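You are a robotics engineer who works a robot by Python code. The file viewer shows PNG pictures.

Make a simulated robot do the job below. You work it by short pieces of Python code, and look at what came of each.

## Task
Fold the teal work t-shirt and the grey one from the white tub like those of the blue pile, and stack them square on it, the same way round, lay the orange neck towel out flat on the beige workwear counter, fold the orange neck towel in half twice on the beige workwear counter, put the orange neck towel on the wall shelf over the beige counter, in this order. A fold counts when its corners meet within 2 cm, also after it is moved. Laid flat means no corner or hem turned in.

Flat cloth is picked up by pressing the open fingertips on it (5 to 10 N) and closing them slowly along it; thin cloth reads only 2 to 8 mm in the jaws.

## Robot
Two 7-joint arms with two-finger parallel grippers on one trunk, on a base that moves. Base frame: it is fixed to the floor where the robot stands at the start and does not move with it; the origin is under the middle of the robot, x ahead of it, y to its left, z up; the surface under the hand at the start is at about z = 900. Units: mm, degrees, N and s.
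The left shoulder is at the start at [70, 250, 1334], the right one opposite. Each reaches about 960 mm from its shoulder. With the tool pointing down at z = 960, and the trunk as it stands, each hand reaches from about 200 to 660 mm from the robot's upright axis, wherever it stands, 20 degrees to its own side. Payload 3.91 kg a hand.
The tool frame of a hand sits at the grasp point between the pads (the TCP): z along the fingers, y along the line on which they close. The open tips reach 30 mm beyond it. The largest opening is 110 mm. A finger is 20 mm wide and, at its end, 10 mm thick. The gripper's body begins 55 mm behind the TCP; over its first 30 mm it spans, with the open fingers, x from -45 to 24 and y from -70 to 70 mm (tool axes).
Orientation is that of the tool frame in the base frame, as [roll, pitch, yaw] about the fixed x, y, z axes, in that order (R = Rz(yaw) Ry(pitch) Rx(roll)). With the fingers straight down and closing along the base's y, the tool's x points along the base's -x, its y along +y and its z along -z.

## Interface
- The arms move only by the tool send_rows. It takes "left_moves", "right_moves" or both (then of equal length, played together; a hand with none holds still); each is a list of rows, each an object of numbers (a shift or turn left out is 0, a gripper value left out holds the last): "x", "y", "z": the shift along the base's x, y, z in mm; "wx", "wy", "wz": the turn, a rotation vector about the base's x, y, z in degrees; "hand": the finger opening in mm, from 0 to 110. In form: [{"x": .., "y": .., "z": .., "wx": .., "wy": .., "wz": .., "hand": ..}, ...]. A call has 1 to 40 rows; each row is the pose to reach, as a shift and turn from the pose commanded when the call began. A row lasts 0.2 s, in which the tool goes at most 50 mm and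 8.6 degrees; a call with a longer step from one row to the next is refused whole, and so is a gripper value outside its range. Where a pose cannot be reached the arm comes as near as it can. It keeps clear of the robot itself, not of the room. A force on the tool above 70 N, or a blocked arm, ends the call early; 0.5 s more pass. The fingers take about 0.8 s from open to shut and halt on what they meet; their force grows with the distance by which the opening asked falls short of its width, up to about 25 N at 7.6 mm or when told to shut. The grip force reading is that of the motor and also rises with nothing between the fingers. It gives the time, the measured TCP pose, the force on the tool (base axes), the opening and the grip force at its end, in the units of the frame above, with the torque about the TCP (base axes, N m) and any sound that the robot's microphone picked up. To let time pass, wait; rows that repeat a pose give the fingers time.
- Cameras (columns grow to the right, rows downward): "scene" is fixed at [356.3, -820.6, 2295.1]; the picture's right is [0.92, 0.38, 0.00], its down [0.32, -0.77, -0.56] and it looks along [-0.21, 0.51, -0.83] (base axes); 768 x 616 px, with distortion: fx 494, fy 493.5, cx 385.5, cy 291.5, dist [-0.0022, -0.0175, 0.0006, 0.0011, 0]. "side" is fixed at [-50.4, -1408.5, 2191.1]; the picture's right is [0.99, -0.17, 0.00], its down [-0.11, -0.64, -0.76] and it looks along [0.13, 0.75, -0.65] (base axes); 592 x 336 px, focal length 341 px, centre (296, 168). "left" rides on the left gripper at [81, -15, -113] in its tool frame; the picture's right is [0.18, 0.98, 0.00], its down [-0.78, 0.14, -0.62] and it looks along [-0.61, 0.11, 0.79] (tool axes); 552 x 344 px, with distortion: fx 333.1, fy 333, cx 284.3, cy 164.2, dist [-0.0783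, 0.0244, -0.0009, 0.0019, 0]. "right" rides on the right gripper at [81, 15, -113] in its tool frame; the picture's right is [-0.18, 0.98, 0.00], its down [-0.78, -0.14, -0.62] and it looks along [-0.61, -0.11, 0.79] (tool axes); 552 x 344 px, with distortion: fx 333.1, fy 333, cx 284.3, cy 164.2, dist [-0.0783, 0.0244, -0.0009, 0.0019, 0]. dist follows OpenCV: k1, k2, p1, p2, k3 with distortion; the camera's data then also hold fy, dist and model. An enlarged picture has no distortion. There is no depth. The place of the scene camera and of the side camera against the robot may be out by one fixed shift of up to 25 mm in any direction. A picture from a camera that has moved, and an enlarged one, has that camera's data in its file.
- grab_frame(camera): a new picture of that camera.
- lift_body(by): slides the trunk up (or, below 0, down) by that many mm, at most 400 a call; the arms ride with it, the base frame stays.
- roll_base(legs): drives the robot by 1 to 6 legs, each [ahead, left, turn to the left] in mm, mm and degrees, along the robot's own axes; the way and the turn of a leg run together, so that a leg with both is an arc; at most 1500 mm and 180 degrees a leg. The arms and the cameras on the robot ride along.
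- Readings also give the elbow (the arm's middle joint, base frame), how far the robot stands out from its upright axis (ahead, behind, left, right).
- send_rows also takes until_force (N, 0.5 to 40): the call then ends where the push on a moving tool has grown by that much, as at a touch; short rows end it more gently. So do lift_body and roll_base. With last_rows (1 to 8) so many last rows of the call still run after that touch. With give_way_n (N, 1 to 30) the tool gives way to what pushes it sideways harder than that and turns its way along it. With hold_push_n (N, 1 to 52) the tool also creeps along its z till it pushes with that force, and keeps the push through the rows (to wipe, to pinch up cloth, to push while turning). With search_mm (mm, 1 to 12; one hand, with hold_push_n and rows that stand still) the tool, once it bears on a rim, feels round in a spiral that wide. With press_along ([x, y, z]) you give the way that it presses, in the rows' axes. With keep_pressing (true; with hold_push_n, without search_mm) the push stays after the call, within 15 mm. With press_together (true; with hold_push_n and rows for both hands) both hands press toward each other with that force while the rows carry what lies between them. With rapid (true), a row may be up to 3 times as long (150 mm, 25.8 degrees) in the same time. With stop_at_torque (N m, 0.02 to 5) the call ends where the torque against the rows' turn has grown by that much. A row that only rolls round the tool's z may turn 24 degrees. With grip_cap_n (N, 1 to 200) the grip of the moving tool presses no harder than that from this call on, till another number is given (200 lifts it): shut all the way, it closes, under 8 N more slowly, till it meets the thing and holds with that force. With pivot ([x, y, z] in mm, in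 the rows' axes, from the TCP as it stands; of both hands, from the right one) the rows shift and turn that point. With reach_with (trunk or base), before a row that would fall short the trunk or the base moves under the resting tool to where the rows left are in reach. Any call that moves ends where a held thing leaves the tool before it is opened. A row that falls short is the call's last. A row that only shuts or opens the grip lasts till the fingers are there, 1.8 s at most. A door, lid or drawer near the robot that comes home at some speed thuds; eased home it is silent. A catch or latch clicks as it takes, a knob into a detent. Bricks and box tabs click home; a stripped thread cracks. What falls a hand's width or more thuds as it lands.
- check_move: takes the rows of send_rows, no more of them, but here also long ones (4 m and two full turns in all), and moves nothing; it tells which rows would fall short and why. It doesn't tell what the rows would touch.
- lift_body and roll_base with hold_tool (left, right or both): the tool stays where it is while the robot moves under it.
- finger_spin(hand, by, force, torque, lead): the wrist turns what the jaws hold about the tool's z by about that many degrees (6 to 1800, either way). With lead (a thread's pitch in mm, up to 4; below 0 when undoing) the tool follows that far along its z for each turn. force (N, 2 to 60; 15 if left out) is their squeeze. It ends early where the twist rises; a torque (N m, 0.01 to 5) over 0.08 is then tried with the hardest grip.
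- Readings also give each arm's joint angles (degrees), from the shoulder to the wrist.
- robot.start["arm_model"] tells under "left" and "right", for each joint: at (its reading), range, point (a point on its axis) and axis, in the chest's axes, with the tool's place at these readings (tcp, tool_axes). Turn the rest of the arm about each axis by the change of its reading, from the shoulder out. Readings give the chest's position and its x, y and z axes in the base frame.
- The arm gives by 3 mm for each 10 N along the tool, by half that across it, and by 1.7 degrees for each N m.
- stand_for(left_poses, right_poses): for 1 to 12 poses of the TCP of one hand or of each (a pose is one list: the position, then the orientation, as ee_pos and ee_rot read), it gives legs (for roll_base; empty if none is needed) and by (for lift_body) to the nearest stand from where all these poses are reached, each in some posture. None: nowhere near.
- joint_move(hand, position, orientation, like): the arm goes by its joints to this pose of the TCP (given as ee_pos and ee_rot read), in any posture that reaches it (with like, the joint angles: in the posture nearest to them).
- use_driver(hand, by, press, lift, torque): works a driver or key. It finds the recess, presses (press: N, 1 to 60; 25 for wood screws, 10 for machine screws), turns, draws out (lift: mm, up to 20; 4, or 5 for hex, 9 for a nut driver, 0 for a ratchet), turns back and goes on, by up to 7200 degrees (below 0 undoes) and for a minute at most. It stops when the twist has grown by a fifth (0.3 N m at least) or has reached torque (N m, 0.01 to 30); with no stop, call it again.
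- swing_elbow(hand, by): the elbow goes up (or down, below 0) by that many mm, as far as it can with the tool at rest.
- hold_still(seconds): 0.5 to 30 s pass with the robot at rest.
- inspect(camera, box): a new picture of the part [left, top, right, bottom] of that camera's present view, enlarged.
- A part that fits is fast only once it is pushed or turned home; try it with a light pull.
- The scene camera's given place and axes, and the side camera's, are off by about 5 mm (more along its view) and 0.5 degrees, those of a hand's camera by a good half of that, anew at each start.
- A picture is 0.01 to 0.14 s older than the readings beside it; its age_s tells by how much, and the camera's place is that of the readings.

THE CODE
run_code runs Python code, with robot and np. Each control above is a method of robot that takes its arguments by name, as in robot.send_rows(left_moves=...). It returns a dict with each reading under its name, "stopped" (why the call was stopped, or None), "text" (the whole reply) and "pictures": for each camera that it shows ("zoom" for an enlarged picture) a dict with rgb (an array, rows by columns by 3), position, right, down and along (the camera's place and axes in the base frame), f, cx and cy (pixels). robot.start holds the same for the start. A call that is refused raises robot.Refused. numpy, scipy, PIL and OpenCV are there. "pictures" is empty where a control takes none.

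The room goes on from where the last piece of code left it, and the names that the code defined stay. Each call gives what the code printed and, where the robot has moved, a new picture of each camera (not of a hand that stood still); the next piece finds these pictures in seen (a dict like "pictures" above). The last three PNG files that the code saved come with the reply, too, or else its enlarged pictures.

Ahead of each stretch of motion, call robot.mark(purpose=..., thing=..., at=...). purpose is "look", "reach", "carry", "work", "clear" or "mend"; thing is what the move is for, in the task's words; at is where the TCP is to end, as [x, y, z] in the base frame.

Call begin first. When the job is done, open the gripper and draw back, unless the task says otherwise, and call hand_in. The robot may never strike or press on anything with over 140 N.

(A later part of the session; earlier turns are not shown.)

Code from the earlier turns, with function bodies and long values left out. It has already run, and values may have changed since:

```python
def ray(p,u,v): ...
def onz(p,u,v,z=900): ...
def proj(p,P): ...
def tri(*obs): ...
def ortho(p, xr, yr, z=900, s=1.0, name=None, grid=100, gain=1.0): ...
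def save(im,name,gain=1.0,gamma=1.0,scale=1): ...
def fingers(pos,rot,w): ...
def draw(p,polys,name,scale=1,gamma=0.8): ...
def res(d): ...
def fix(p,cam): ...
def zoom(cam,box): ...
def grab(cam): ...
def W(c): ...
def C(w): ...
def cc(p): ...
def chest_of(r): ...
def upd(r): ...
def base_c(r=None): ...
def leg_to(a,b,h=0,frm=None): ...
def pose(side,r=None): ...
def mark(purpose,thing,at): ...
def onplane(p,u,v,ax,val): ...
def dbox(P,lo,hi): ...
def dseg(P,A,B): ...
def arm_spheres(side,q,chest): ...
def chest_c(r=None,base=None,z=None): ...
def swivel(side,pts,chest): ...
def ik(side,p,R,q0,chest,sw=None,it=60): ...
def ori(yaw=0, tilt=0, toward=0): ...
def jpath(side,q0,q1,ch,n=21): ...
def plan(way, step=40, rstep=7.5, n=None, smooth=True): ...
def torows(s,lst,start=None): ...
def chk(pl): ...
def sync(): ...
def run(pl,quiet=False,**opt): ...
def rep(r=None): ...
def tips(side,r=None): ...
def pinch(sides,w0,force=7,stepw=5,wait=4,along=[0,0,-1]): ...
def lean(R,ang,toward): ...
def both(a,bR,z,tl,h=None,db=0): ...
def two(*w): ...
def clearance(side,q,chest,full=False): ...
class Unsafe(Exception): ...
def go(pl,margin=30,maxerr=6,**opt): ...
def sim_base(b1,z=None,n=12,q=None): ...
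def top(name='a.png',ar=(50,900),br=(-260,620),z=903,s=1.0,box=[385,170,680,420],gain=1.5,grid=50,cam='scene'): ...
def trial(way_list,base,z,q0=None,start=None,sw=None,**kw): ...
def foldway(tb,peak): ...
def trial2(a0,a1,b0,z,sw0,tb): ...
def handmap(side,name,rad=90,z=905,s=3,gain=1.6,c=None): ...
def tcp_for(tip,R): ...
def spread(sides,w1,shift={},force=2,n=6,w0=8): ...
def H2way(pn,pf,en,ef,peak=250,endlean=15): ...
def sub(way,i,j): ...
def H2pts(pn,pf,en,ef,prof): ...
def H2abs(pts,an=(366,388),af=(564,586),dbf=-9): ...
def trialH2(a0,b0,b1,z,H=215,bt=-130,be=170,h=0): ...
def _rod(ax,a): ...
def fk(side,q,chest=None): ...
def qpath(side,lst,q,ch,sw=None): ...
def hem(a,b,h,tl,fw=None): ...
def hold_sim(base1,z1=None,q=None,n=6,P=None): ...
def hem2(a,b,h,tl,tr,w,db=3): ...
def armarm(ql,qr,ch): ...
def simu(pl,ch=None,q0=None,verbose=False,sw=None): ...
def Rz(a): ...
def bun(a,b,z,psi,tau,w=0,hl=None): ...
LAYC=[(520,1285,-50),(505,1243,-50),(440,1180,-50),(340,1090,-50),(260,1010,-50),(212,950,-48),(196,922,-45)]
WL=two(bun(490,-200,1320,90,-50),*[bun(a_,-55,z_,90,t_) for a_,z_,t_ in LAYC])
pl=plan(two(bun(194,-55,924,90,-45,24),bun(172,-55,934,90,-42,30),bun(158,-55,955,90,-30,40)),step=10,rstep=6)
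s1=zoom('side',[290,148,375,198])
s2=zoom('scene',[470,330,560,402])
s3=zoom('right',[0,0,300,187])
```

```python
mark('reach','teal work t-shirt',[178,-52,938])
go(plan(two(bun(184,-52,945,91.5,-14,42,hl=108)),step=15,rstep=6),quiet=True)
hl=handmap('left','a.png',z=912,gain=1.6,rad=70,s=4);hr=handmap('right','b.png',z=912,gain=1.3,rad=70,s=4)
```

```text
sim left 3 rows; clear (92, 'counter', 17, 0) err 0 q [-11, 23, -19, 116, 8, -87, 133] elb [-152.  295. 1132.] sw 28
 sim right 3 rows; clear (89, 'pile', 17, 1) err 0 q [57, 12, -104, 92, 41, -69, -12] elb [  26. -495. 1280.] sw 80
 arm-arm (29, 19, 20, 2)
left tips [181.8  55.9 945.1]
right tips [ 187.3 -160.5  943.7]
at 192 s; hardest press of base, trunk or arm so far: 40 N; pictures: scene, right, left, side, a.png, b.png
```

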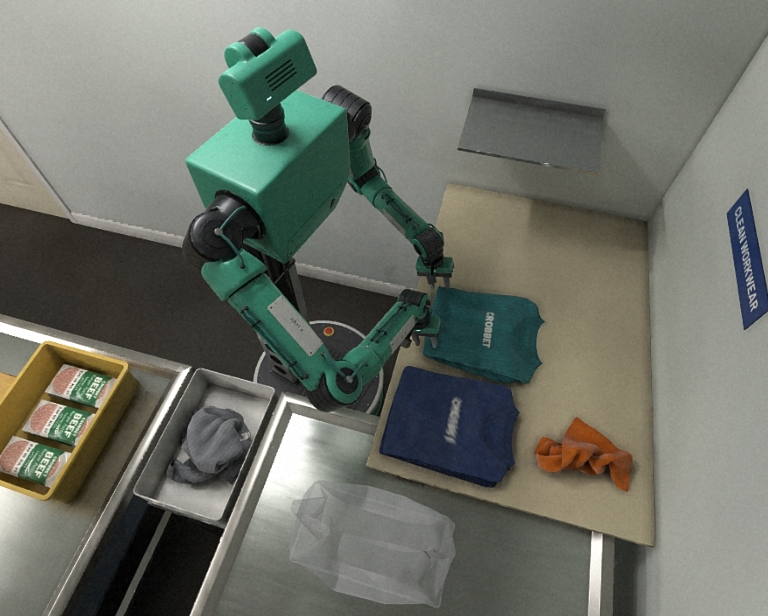

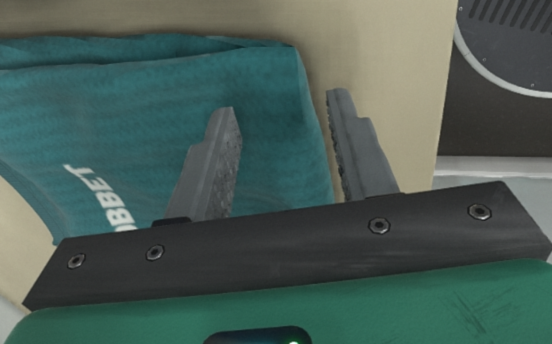

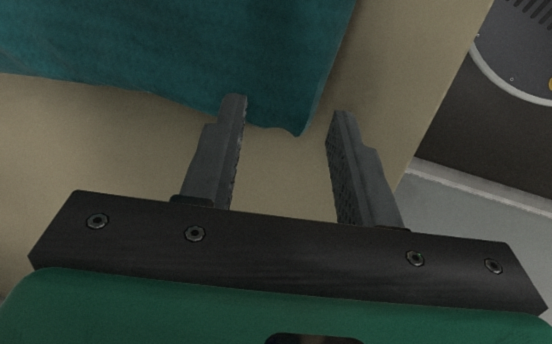

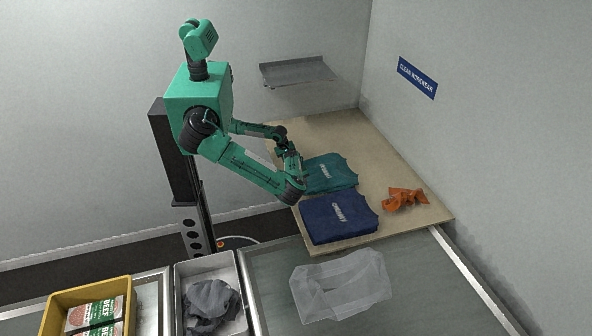

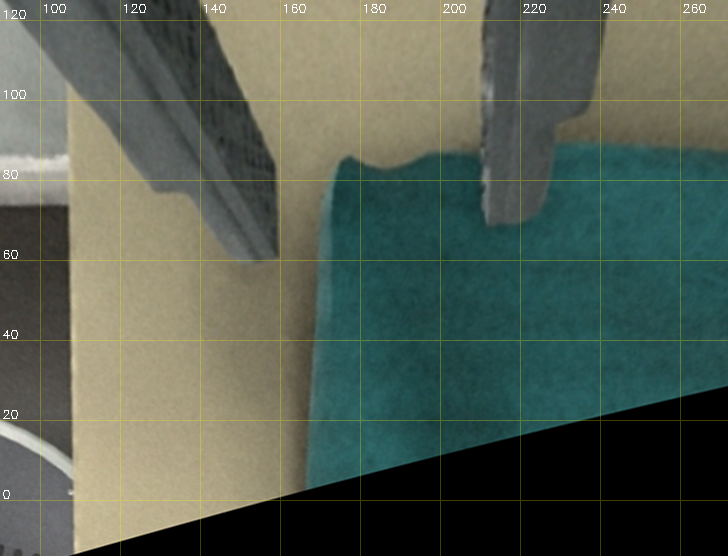

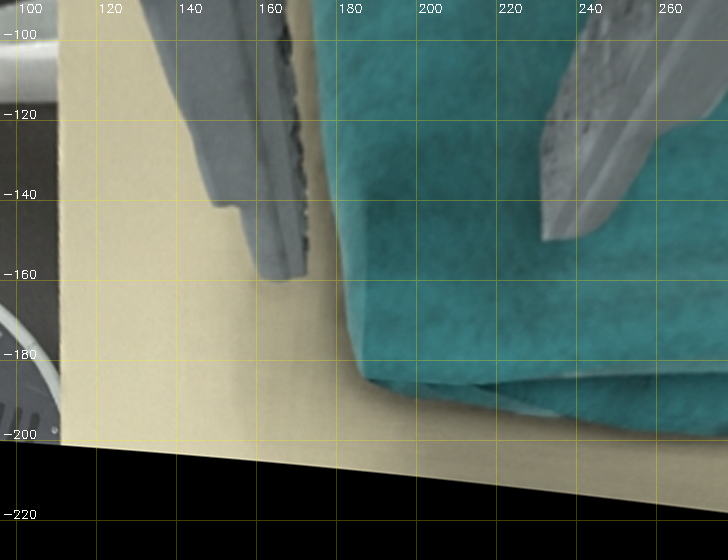

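```python
RP=Rz(92)@ori(0,-14,90)
mark('mend','teal work t-shirt',[182,-51,938])
pl=plan({'left':[(tcp_for([185,57,910],RP),RP,42)],'right':[(tcp_for([194,-159,912],RP),RP,42)]},step=9); go(pl,quiet=True)
r=pinch(['left','right'],42,force=8,wait=3,stepw=5)
s1=zoom('side',[290,148,375,198]); save(s1,'a.png',1.3,0.75,1.7)
pz=top('c.png',ar=(50,700),br=(-540,200),z=912,s=1.3,box=[370,270,620,500])
```

```text
sim left 4 rows; clear (62, 'counter', 17, 3) err 0 q [-11, 22, -20, 110, 7, -82, 133] elb [-154.  291. 1131.] sw 28
 sim right 4 rows; clear (64, 'counter', 17, 3) err 0 q [55, 10, -106, 87, 40, -65, -14] elb [  23. -482. 1268.] sw 80
 arm-arm (29, 19, 20, 1)
t 196.6 stopped: stopped in row 9 (right hand): the held thing left the tool; the commanded pose is now the measured one | base [-274.5  -84.4  -15.2] chest z 1500.0
  left tcp [179.1  56.5 933.3] z [0.26, 0.01, -0.97] y [-0.97, -0.03, -0.26] F [-0.8 -0.   5.9] w 14.1 g 7.8 elb [-160.  287. 1130.] q [-12, 22, -19, 110, 6, -80, 132] sw 28 clr 57 counter
  right tcp [ 186.8 -158.3  937.8] z [0.25, 0.01, -0.97] y [-0.97, -0.04, -0.25] F [-0.7 -0.   3.3] w 13.7 g 1.4 elb [  20. -482. 1264.] q [54, 10, -106, 87, 38, -65, -13] sw 80 clr 62 counter
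  extra {'left_mean force': [-0.65, 0.57, 6.05], 'right_mean force': [-0.38, -0.66, 6.39], 'hardest press of base, trunk or arm so far': '40 N', 'stops so far': 1, 'stopped in row 9 (right hand)': 'the held thing left the tool; the commanded pose is now the measured one'}
at 197 s; hardest press of base, trunk or arm so far: 40 N; pictures: scene, right, left, side, a.png, c.png
```

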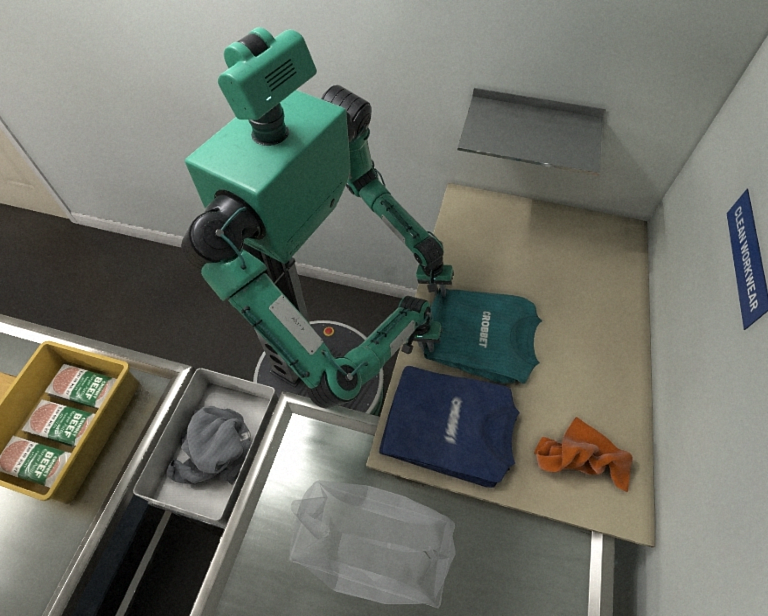

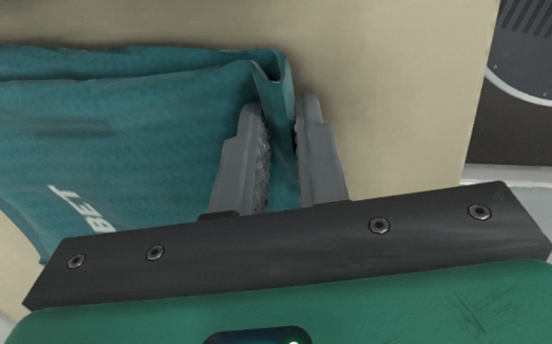

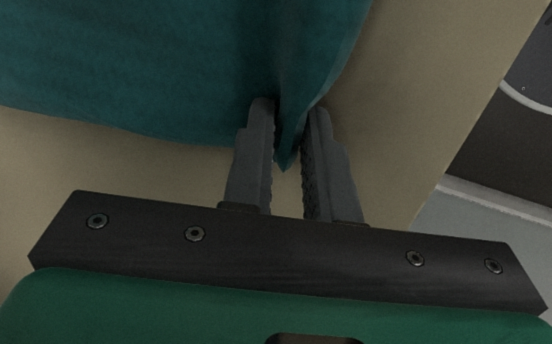

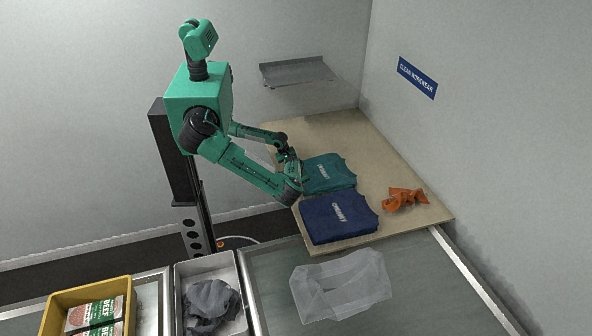

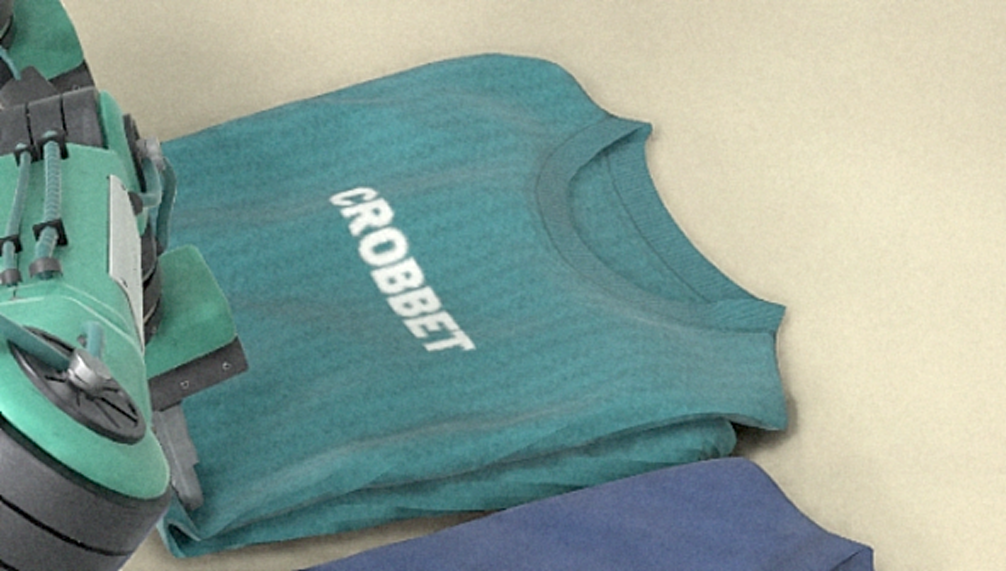

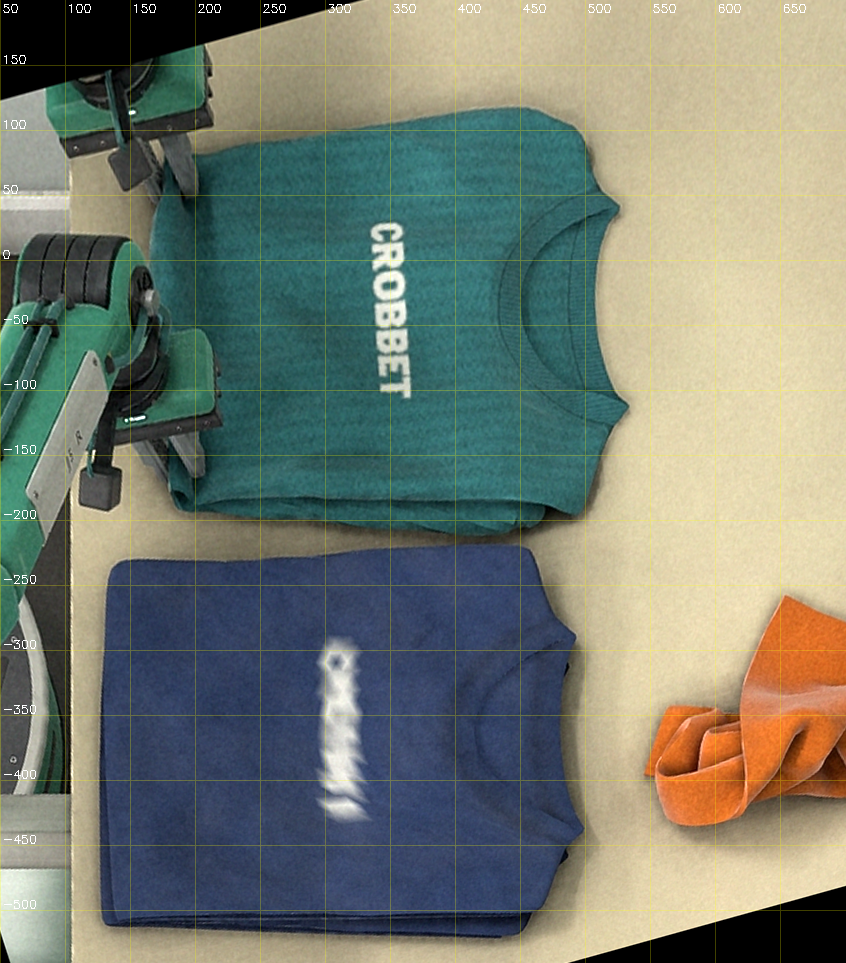

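```python
r=upd(robot.send_rows(left_moves=[{'hand':7.},{'hand':0.},{'hand':0.}],right_moves=[{'hand':7.},{'hand':0.},{'hand':0.}])); sync(); rep(r)
TL,TR=tips('left'),tips('right'); HL=np.linalg.norm((TL-TR)[:2])/2; print(TL,TR,HL)
pl=plan(two(bun(205,-51,975,92,-22),bun(280,-55,1100,92,-38),bun(400,-90,1250,92,-48),bun(450,-200,1325,91,-50),bun(470,-365,1325,91,-50)),step=35)
if min(r['left_width'],r['right_width'])>6:
    mark('carry','teal work t-shirt',[128,-367,960])
    go(pl)
    s1=zoom('side',[335,135,415,225]); save(s1,'a.png',1.3,0.75,1.8)
    s2=zoom('scene',[460,315,570,490]); save(s2,'b.png',1.3,0.75,1.2)
```

```text
t 197.6 stopped: None | base [-274.4  -84.3  -15.2] chest z 1500.2
  left tcp [179.2  56.7 934.8] z [0.25, 0.0, -0.97] y [-0.97, -0.04, -0.25] F [-0.3  1.   7.4] w 9.2 g 23.2 elb [-160.  287. 1130.] q [-12, 22, -19, 110, 6, -80, 132] sw 28 clr 58 counter
  right tcp [ 188.2 -157.6  940. ] z [0.25, 0.01, -0.97] y [-0.97, -0.04, -0.25] F [1.5 0.4 6.8] w 7.8 g 19.6 elb [  22. -481. 1265.] q [54, 10, -105, 87, 38, -66, -14] sw 80 clr 64 counter
  extra {'left_mean force': [-0.55, 0.79, 7.42], 'right_mean force': [0.97, 0.35, 5.96], 'hardest press of base, trunk or arm so far': '40 N', 'stops so far': 1}
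[186.8  56.8 905.8] [ 195.7 -157.3  911. ] 107.1570397188292
 sim left 21 rows; clear (87, 'counter', 17, 0) err 0 q [50, -6, -35, 85, -14, -96, 136] elb [ 147.    5. 1258.] sw 23
 sim right 21 rows; clear (85, 'pile', 17, 0) err 0 q [85, 38, -88, 85, 54, -48, -46] elb [ -21. -655. 1475.] sw 88
 arm-arm (27, 19, 20, 0)
t 203.2 stopped: None | base [-274.5  -84.4  -15.3] chest z 1499.8
  left tcp [ 444.8 -259.7 1340.8] z [0.76, 0.02, -0.64] y [-0.64, -0.01, -0.76] F [ 0.4 -0.2  0.3] w 7.8 g 19.5 elb [ 145.    5. 1254.] q [49, -6, -36, 86, -15, -97, 136] sw 23 clr 251 shelf
  right tcp [ 447.5 -474.9 1340.3] z [0.76, 0.02, -0.65] y [-0.65, -0.01, -0.76] F [-0.2  0.3 -0.3] w 7.0 g 18.3 elb [ -25. -660. 1471.] q [85, 39, -87, 87, 53, -49, -45] sw 87 clr 394 pile
  extra {'hardest press of base, trunk or arm so far': '40 N', 'stops so far': 1}
at 204 s; hardest press of base, trunk or arm so far: 40 N; pictures: scene, right, left, side, a.png, b.png
```

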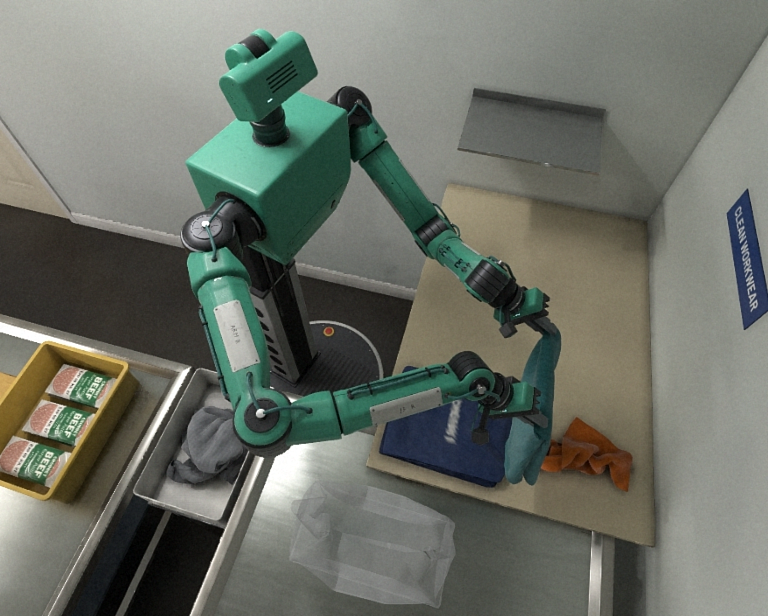

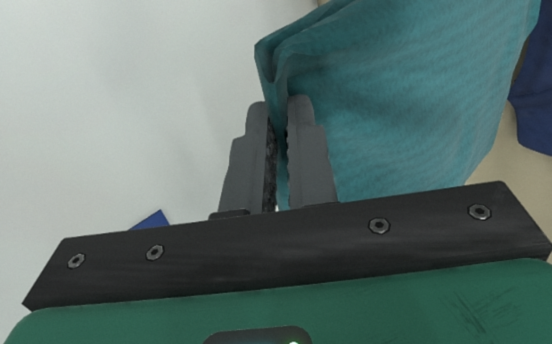

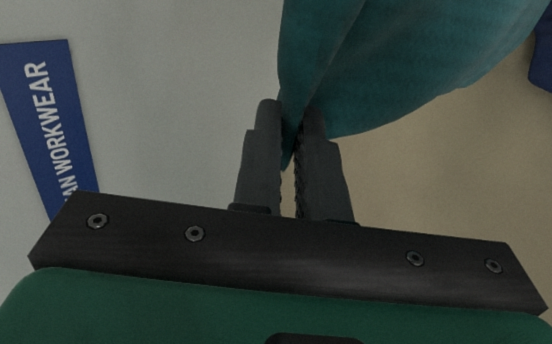

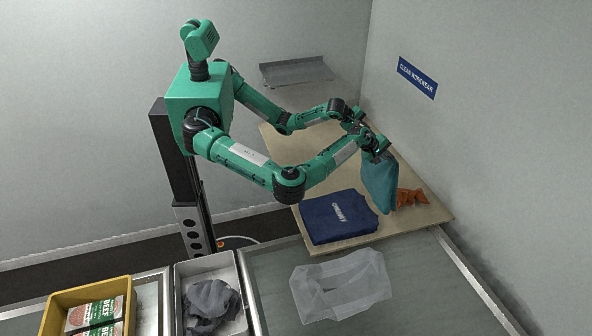

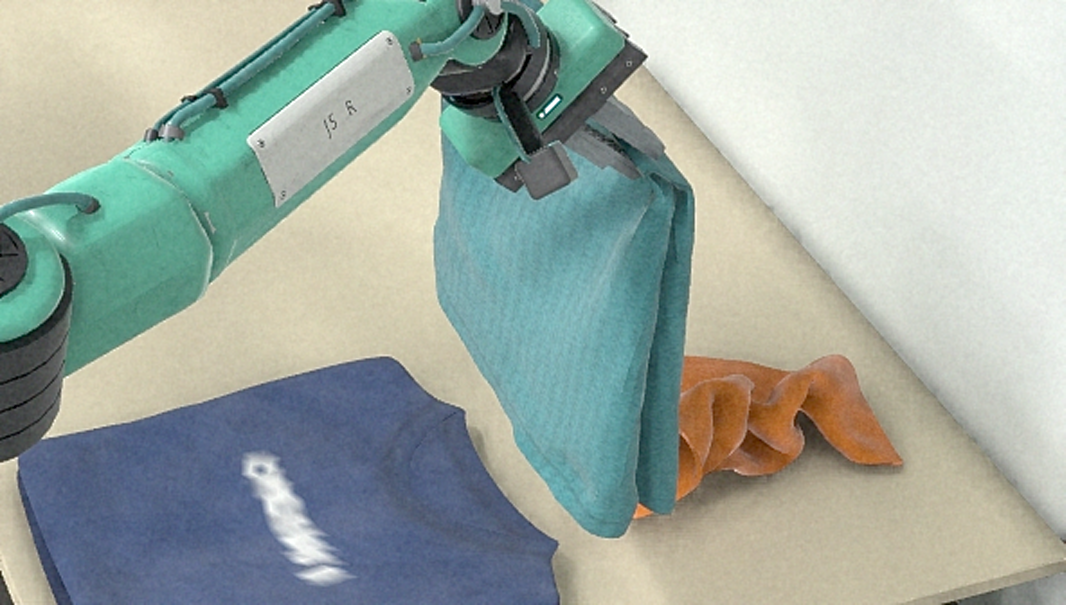

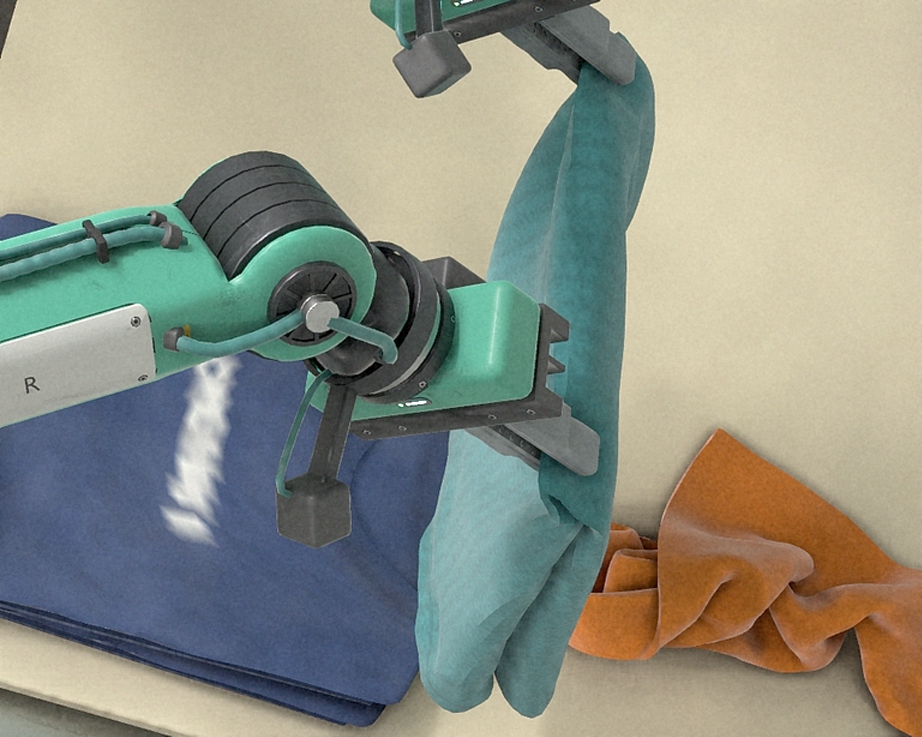

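```python
print('hem R',tri((cc(s1),615/1.8,537/1.8),(cc(s2),455/1.2,711/1.2)),'\nshoulder R',tri((cc(s1),660/1.8,514/1.8),(cc(s2),531/1.2,716/1.2)))
LAY=[(492,1295,-50),(478,1262,-50),(412,1200,-52),(308,1110,-56),(226,1032,-58),(174,975,-58),(156,950,-56)]
WL=two(*[bun(a_,-368,z_,91,t_) for a_,z_,t_ in LAY])
o=simu(plan(WL,step=30)); chk(plan(WL,step=30))
```

```text
hem R (array([ 483.7, -524.6, 1020.5]), [0.9210685224981348, 0.9210685224982353]) 
shoulder R (array([ 526.6, -513.6, 1017.9]), [0.654377154457823, 0.6543771544578801])
 sim left 18 rows; clear (56, 'pile', 17, 17) err 1 q [0, -4, -56, 85, -58, -75, 171] elb [-145.   86. 1103.] sw -4
 sim right 18 rows; clear (53, 'pile', 17, 17) err 0 q [25, 55, -80, 103, -35, -36, 8] elb [-253. -684. 1280.] sw 95
 arm-arm (27, 19, 20, 0)
 check: every row is in reach
at 204 s; hardest press of base, trunk or arm so far: 40 N; pictures: scene, side
```

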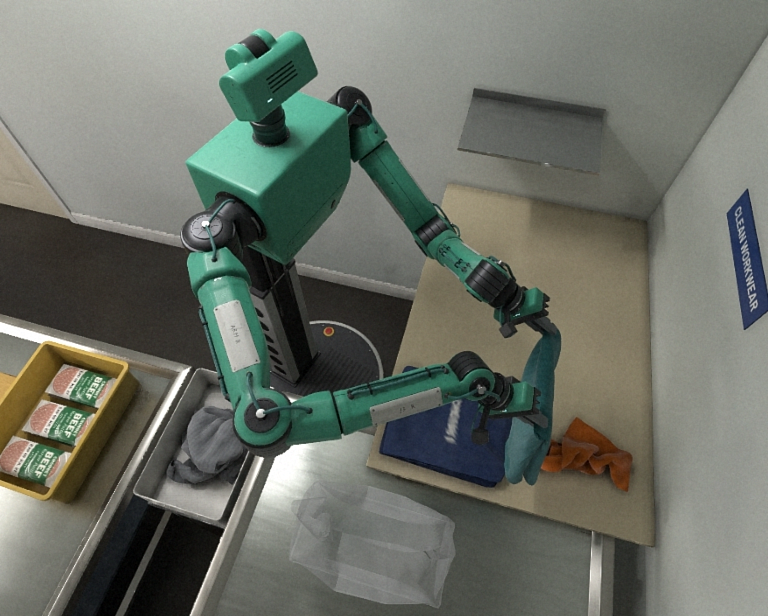

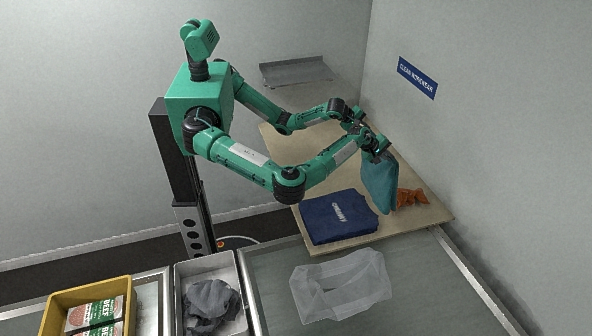

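```python
LAY=[(472,1298,-50),(457,1256,-50),(395,1195,-50),(298,1112,-50),(220,1035,-50),(174,975,-48),(159,948,-46)]
go(plan(two(*[bun(a_,-368,z_,91,t_) for a_,z_,t_ in LAY]),step=28))
pz=top('c.png',ar=(50,700),br=(-600,-120),z=935,s=1.5,box=[360,340,600,520]); s1=zoom('side',[280,175,400,255]); save(s1,'a.png',1.3,0.75,1.6)
```

```text
sim left 18 rows; clear (58, 'pile', 17, 17) err 0 q [7, -1, -61, 89, -39, -83, 169] elb [ -90.   96. 1105.] sw 8
 sim right 18 rows; clear (55, 'pile', 17, 17) err 0 q [36, 56, -89, 105, -13, -38, -4] elb [-219. -695. 1304.] sw 97
 arm-arm (27, 19, 20, 0)
t 208.4 stopped: None | base [-274.4  -84.4  -15.2] chest z 1500.3
  left tcp [ 134.4 -259.7  970.1] z [0.72, 0.01, -0.69] y [-0.69, -0.01, -0.72] F [ 1.4 -0.4  1.9] w 7.8 g 19.8 elb [-145.   84. 1104.] q [0, -5, -52, 89, -47, -76, 163] sw -4 clr 62 pile
  right tcp [ 139.7 -474.6  970.9] z [0.73, 0.01, -0.69] y [-0.69, -0.02, -0.73] F [ 2.3 -0.4  6.2] w 7.0 g 18.6 elb [-220. -693. 1305.] q [36, 56, -89, 105, -14, -39, -3] sw 97 clr 58 pile
  extra {'hardest press of base, trunk or arm so far': '40 N', 'stops so far': 1}
at 209 s; hardest press of base, trunk or arm so far: 40 N; pictures: scene, right, left, side, c.png, a.png
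```

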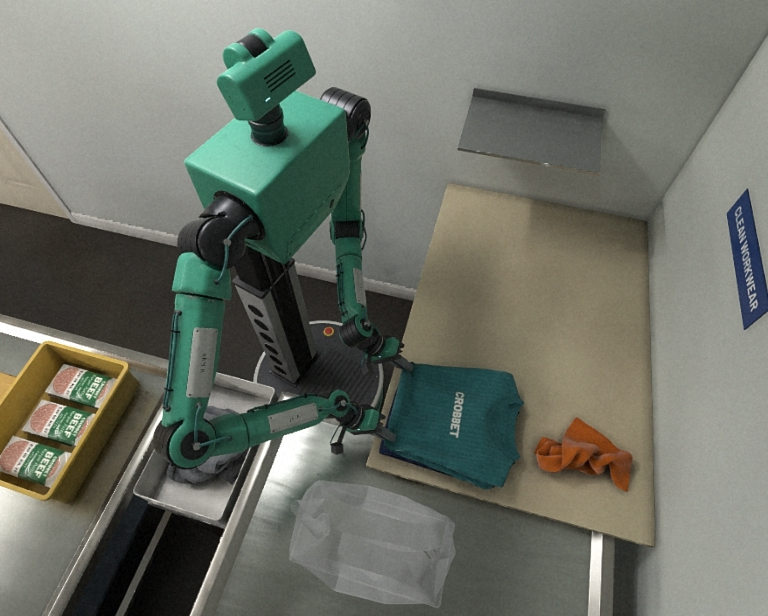

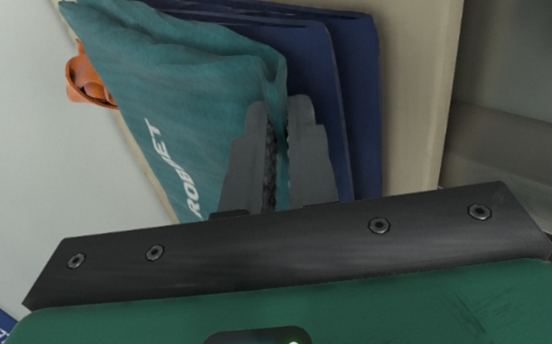

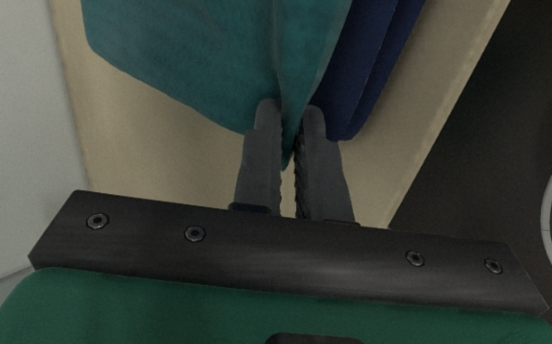

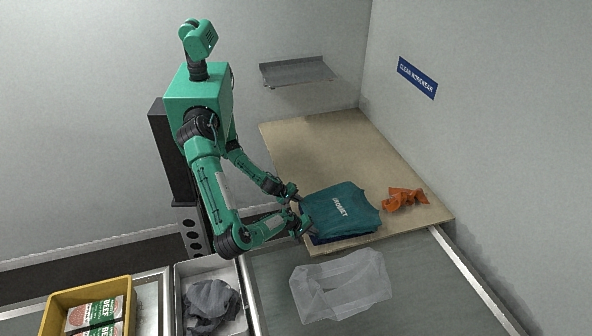

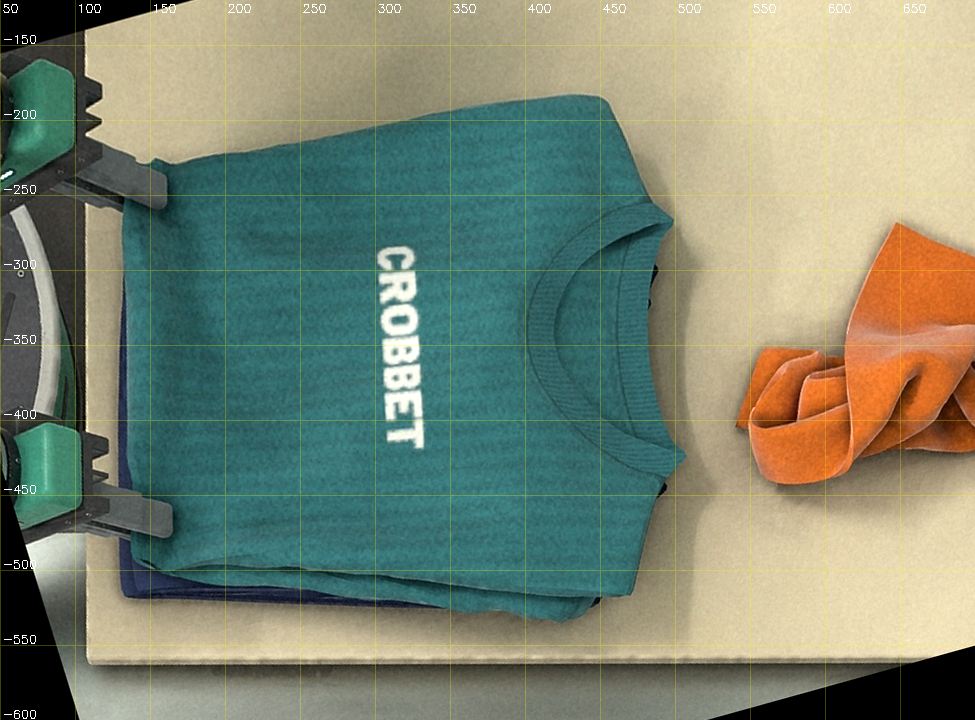

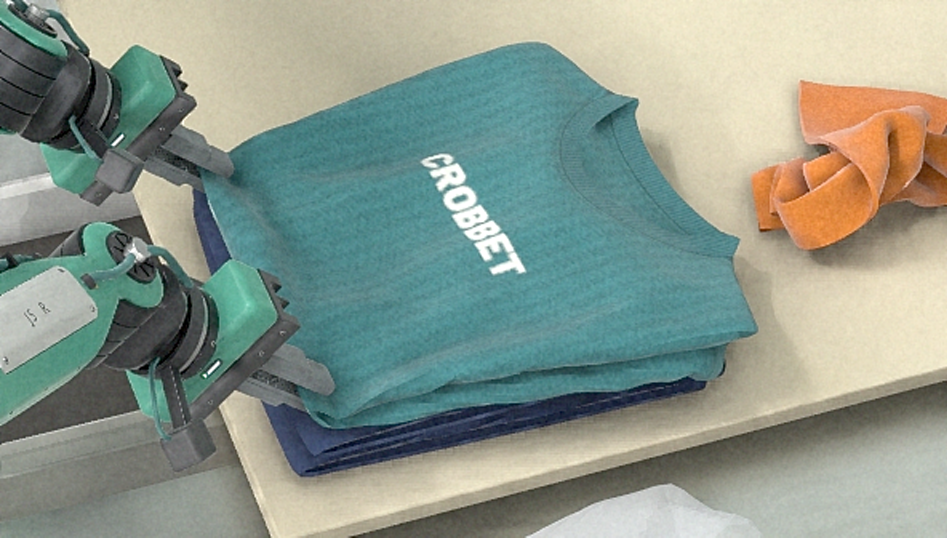

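```python
sc=zoom('scene',[375,350,545,500]); save(sc,'a.png',1.3,0.75,1.3)
sd=zoom('side',[290,175,390,250]); save(sd,'b.png',1.3,0.75,1.7)
```

```text
at 209 s; hardest press of base, trunk or arm so far: 40 N; pictures: a.png, b.png
```

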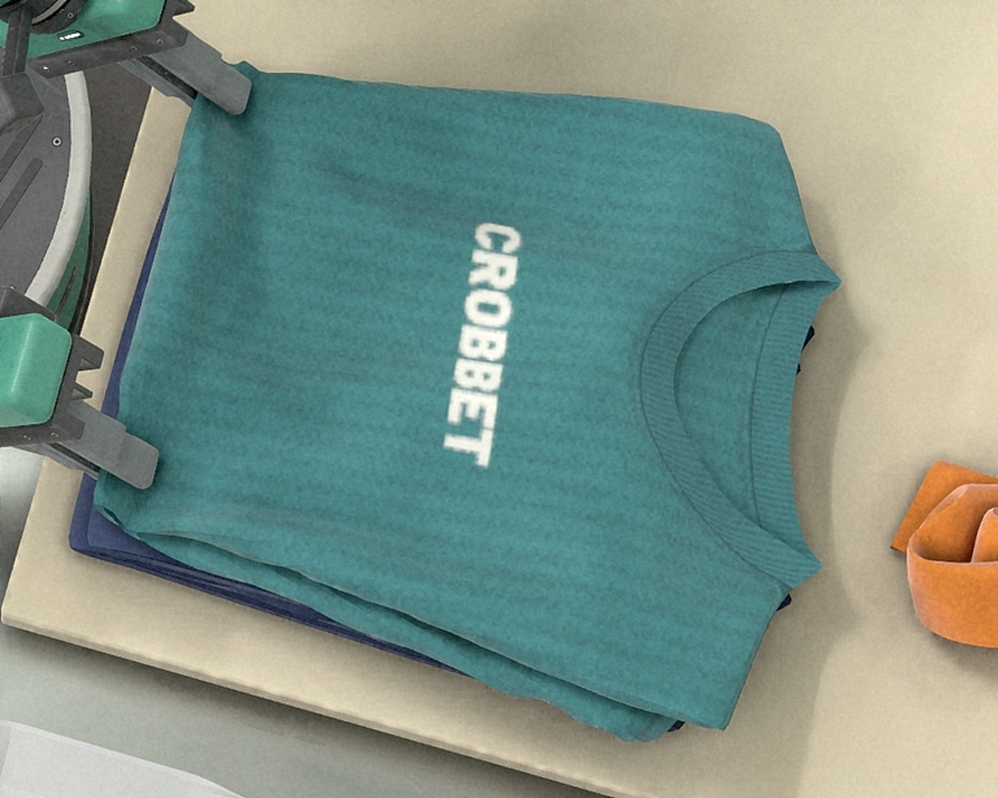

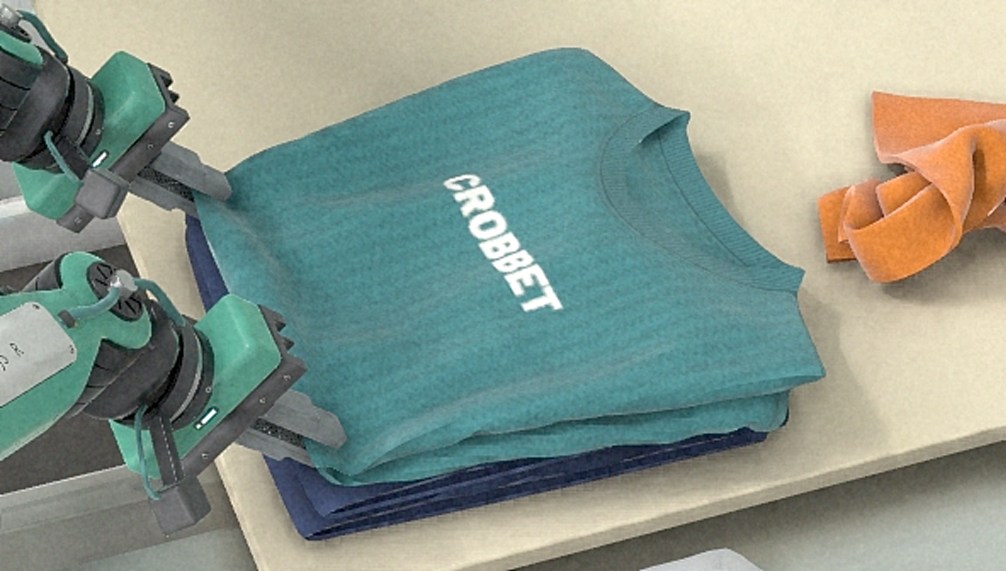

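```python
for n,u1,u2 in (('neckL',(840,283),(690,113)),('neckR',(821,567),(805,272)),('shoulderR',(724,730),(823,376)),('shoulderL',(776,130),(585,50)),('hemR',(668,727),(789,417)),('pile bottom near R',(71,549),(303,539)),('towel corner',(892,548),(826,260))):
    X,e=tri((cc(sc),u1[0]/1.3,u1[1]/1.3),(cc(sd),u2[0]/1.7,u2[1]/1.7)); print(n,X,round(e[0],1))
print('finger R tip',tri((cc(sc),150/1.3,487/1.3),(cc(sd),342/1.7,447/1.7)),tips('right'))
```

```text
neckL [ 498.2 -274.1  945.8] 1.7
neckR [ 508.  -427.1  940.2] 2.2
shoulderR [ 467.8 -524.   958.9] 1.4
shoulderL [ 453.1 -195.1  948. ] 2.2
hemR [ 447.5 -523.4  927.5] 4.0
pile bottom near R [ 132.9 -512.3  909. ] 1.7
towel corner [ 548.5 -394.2  904.3] 0.9
finger R tip (array([ 167.1, -481.4,  947.6]), [1.933121670409318, 1.9331216704092558]) [ 161.5 -474.3  950.3]
at 209 s; hardest press of base, trunk or arm so far: 40 N; pictures: none, as the robot has not moved
```

```python
mark('mend','teal work t-shirt',[490,-20,950])
pl=plan(two(*[bun(a_,b_,z_,p_,t_) for a_,b_,z_,p_,t_ in ((175,-368,985,91,-46),(250,-368,1100,91,-46),(330,-362,1220,91,-46),(350,-330,1315,88,-46),(330,-160,1315,76,-40))]),step=38)
go(pl,quiet=True)
assert sim_base([-530,-60,0],n=15)>40
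r=upd(robot.roll_base(legs=[leg_to(-530,-60,0)])); sync(); rep(r)
print(tips('left'),tips('right'))
pl=plan(two(bun(40,-20,1190,90,-15)),step=35); simu(pl)
```

```text
sim left 18 rows; clear (74, 'pile', 17, 0) err 1 q [29, 1, -10, 124, -2, -114, 100] elb [  63.   79. 1163.] sw 5
 sim right 18 rows; clear (72, 'pile', 17, 0) err 0 q [84, 23, -86, 113, 45, -92, -4] elb [  49. -581. 1461.] sw 84
 arm-arm (26, 19, 20, 14)
 sim base {'left': (173, 'shelf', 7, np.float64(0.07)), 'right': (389, 'shelf', 20, np.float64(1.0))}
t 215.7 stopped: None | base [-531.5  -62.     0. ] chest z 1499.6
  left tcp [  53.5  133.1 1337. ] z [0.64, 0.02, -0.77] y [-0.77, -0.02, -0.64] F [ 0.3 -0.2 -0.1] w 7.8 g 19.6 elb [-238.  231. 1169.] q [31, 7, -14, 125, 4, -115, 108] sw 13 clr 211 shelf
  right tcp [  56.7  -81.1 1336.2] z [0.63, 0.01, -0.77] y [-0.77, -0.02, -0.63] F [ 0.   0.  -0.6] w 7.0 g 17.9 elb [ -86. -453. 1462.] q [84, 23, -86, 114, 46, -92, -3] sw 84 clr 391 shelf
  extra {'hardest press of base, trunk or arm so far': '40 N', 'stops so far': 1}
[  72.7  133.7 1314. ] [  75.7  -80.7 1313. ]
 sim left 4 rows; clear (206, 'shelf', 18, 0) err 23 q [36, 21, -36, 112, 32, -114, 135] elb [-224.  323. 1205.] sw 37
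 sim right 4 rows; clear (355, 'pile', 18, 3) err 0 q [75, 29, -86, 108, 61, -87, -11] elb [-109. -486. 1405.] sw 82
 arm-arm (26, 19, 20, 1)
at 216 s; hardest press of base, trunk or arm so far: 40 N; pictures: scene, right, left, side
```

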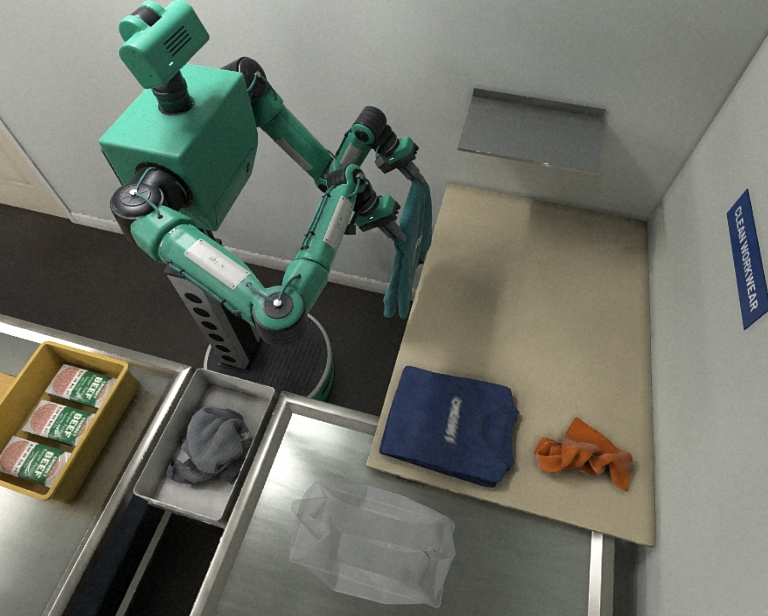

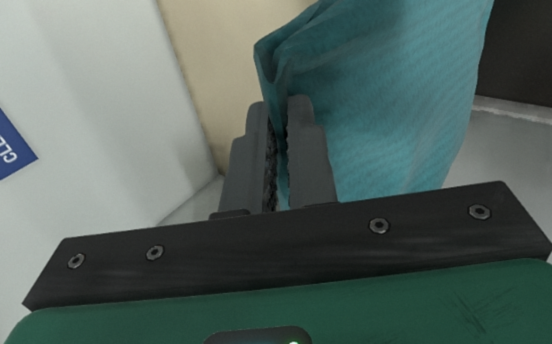

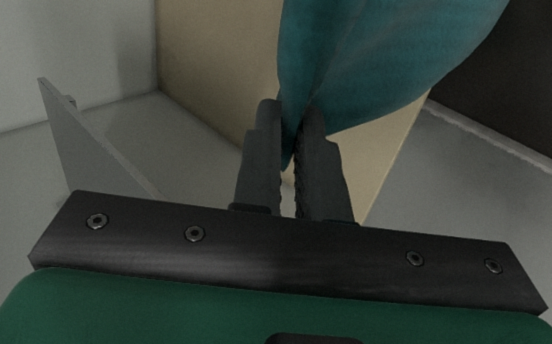

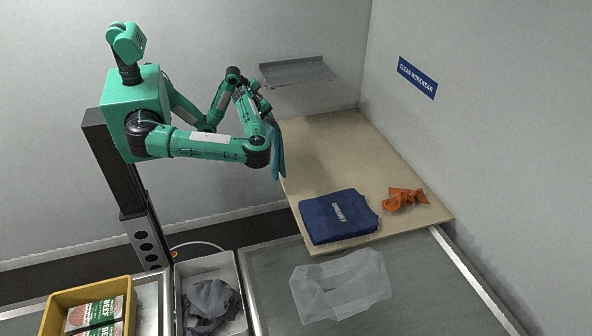

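```python
pl=plan(two(bun(20,-5,1260,90,-36),bun(25,-20,1160,90,-24),bun(45,-20,1070,90,-8)),step=35); go(pl,quiet=True)
r=upd(robot.lift_body(by=-80)); sync()
assert sim_base([-110,-62,0],n=15)>30
r=upd(robot.roll_base(legs=[leg_to(-110,-62,0)])); sync(); rep(r)
pl=plan(two(bun(490,-20,960,90,8),bun(505,-20,925,90,25)),step=18,rstep=6); simu(pl)
```

```text
sim left 8 rows; clear (209, 'shelf', 20, 7) err 13 q [21, 5, -19, 100, 9, -110, 111] elb [-298.  212. 1134.] sw 12
 sim right 8 rows; clear (238, 'pile', 18, 7) err 0 q [67, 26, -92, 95, 61, -78, -17] elb [-117. -467. 1356.] sw 83
 arm-arm (27, 19, 20, 0)
Traceback (most recent call last):
  File "code89", line 2, in <module>
    pl=plan(two(bun(20,-5,1260,90,-36),bun(25,-20,1160,90,-24),bun(45,-20,1070,90,-8)),step=35); go(pl,quiet=True)
                                                                                                 ~~^^^^^^^^^^^^^^^
  File "code24", line 25, in go
    if o['clear']<margin or o['err']>maxerr: raise Unsafe('not run: clearance %s, ik error %s'%(o['clear'],o['err']))
                                             ^^^^^^^^^^^^^^^^^^^^^^^^^^^^^^^^^^^^^^^^^^^^^^^^^^^^^^^^^^^^^^^^^^^^^^^^
Unsafe: not run: clearance 42, ik error 12.747420372483333
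at 216 s; hardest press of base, trunk or arm so far: 40 N; pictures: none, as the robot has not moved
```

```python
pl=plan(two(bun(30,-5,1240,90,-44),bun(30,-20,1140,90,-32),bun(50,-20,1065,90,-12)),step=35); go(pl,quiet=True)
r=upd(robot.lift_body(by=-70)); sync()
assert sim_base([-110,-62,0],n=15)>30
r=upd(robot.roll_base(legs=[leg_to(-110,-62,0)])); sync(); rep(r)
pl=plan(two(bun(490,-20,960,90,8),bun(505,-20,925,90,25)),step=18,rstep=6); simu(pl)
```

```text
sim left 9 rows; clear (213, 'shelf', 20, 8) err 0 q [19, 4, -19, 101, 6, -106, 110] elb [-311.  209. 1128.] sw 11
 sim right 9 rows; clear (236, 'pile', 18, 8) err 0 q [68, 26, -95, 96, 57, -75, -14] elb [-116. -468. 1361.] sw 85
 arm-arm (27, 19, 20, 0)
 sim base {'left': (94, 'counter', 7, np.float64(1.0)), 'right': (152, 'counter', 17, np.float64(0.29))}
t 227.3 stopped: None | base [-104.7  -63.3   -0.1] chest z 1429.9
  left tcp [ 469.1   85.8 1024. ] z [0.21, 0.0, -0.98] y [-0.98, 0.0, -0.21] F [-0.2 -0.4  0.3] w 7.4 g 18.7 elb [ 112.  209. 1058.] q [19, 4, -19, 102, 6, -106, 110] sw 11 clr 94 counter
  right tcp [ 468.7 -129.  1024.4] z [0.21, -0.0, -0.98] y [-0.98, 0.0, -0.21] F [-0.4  0.5  0.1] w 6.7 g 17.5 elb [ 305. -470. 1291.] q [68, 26, -94, 97, 56, -76, -14] sw 85 clr 152 counter
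  extra {'hardest press of base, trunk or arm so far': '40 N', 'stops so far': 1}
 sim left 7 rows; clear (63, 'counter', 18, 6) err 8 q [41, 2, -23, 52, 24, -114, 109] elb [ 242.  190. 1140.] sw 18
 sim right 7 rows; clear (63, 'counter', 18, 6) err 0 q [64, 7, -90, 45, 89, -89, -52] elb [ 325. -341. 1256.] sw 83
 arm-arm (27, 19, 20, 0)
at 227 s; hardest press of base, trunk or arm so far: 40 N; pictures: scene, right, left, side
```

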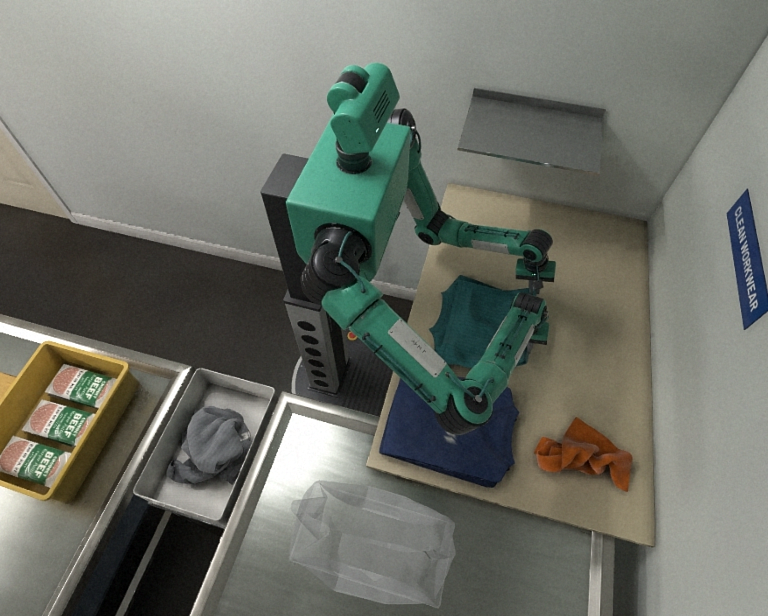

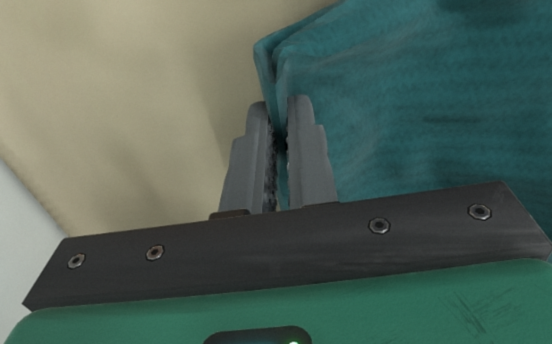

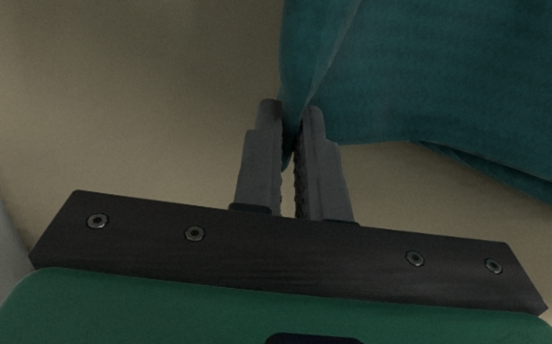

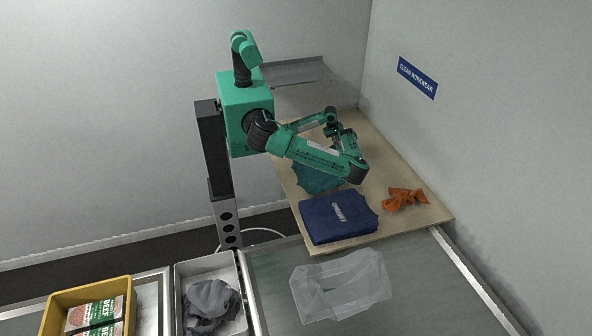

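```python
go(plan(two(bun(490,-20,960,90,4),bun(500,-20,920,90,18)),step=18,rstep=6),quiet=True)
go(plan(two(bun(503,-20,922,90,18,26),bun(515,-20,938,90,15,34),bun(510,-20,975,90,5,40)),step=11,rstep=6),quiet=True)
r=upd(robot.roll_base(legs=[leg_to(-250,-62,0)])); sync(); rep(r)
pz=top('c.png',ar=(50,700),br=(-280,240),z=918,s=1.5,box=[390,240,610,420])
```

```text
sim left 6 rows; clear (67, 'counter', 18, 5) err 0 q [35, -1, -16, 62, 13, -113, 106] elb [ 209.  176. 1111.] sw 9
 sim right 6 rows; clear (67, 'counter', 18, 5) err 0 q [64, 11, -91, 56, 85, -84, -45] elb [ 321. -373. 1255.] sw 83
 arm-arm (27, 19, 20, 0)
 sim left 6 rows; clear (75, 'counter', 18, 0) err 0 q [30, 1, -16, 80, 11, -113, 107] elb [ 186.  186. 1095.] sw 9
 sim right 6 rows; clear (75, 'counter', 18, 0) err 0 q [68, 19, -90, 74, 75, -80, -33] elb [ 322. -422. 1282.] sw 83
 arm-arm (27, 19, 20, 0)
t 232.9 stopped: None | base [-250.7  -64.6   -0.1] chest z 1430.2
  left tcp [ 369.5   90.2 1003. ] z [-0.09, -0.0, -1.0] y [-1.0, -0.01, 0.09] F [ 0.4 -0.2  0.2] w 40.3 g 0.1 elb [  40.  189. 1095.] q [30, 1, -16, 80, 11, -114, 108] sw 10 clr 136 counter
  right tcp [ 369.4 -124.7 1003.7] z [-0.09, -0.0, -1.0] y [-1.0, 0.0, 0.09] F [-0.1 -0.1  0.2] w 39.6 g 0.2 elb [ 178. -421. 1286.] q [68, 19, -91, 75, 76, -80, -32] sw 84 clr 137 counter
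  extra {'hardest press of base, trunk or arm so far': '40 N', 'stops so far': 1}
at 233 s; hardest press of base, trunk or arm so far: 40 N; pictures: scene, right, left, side, c.png
```

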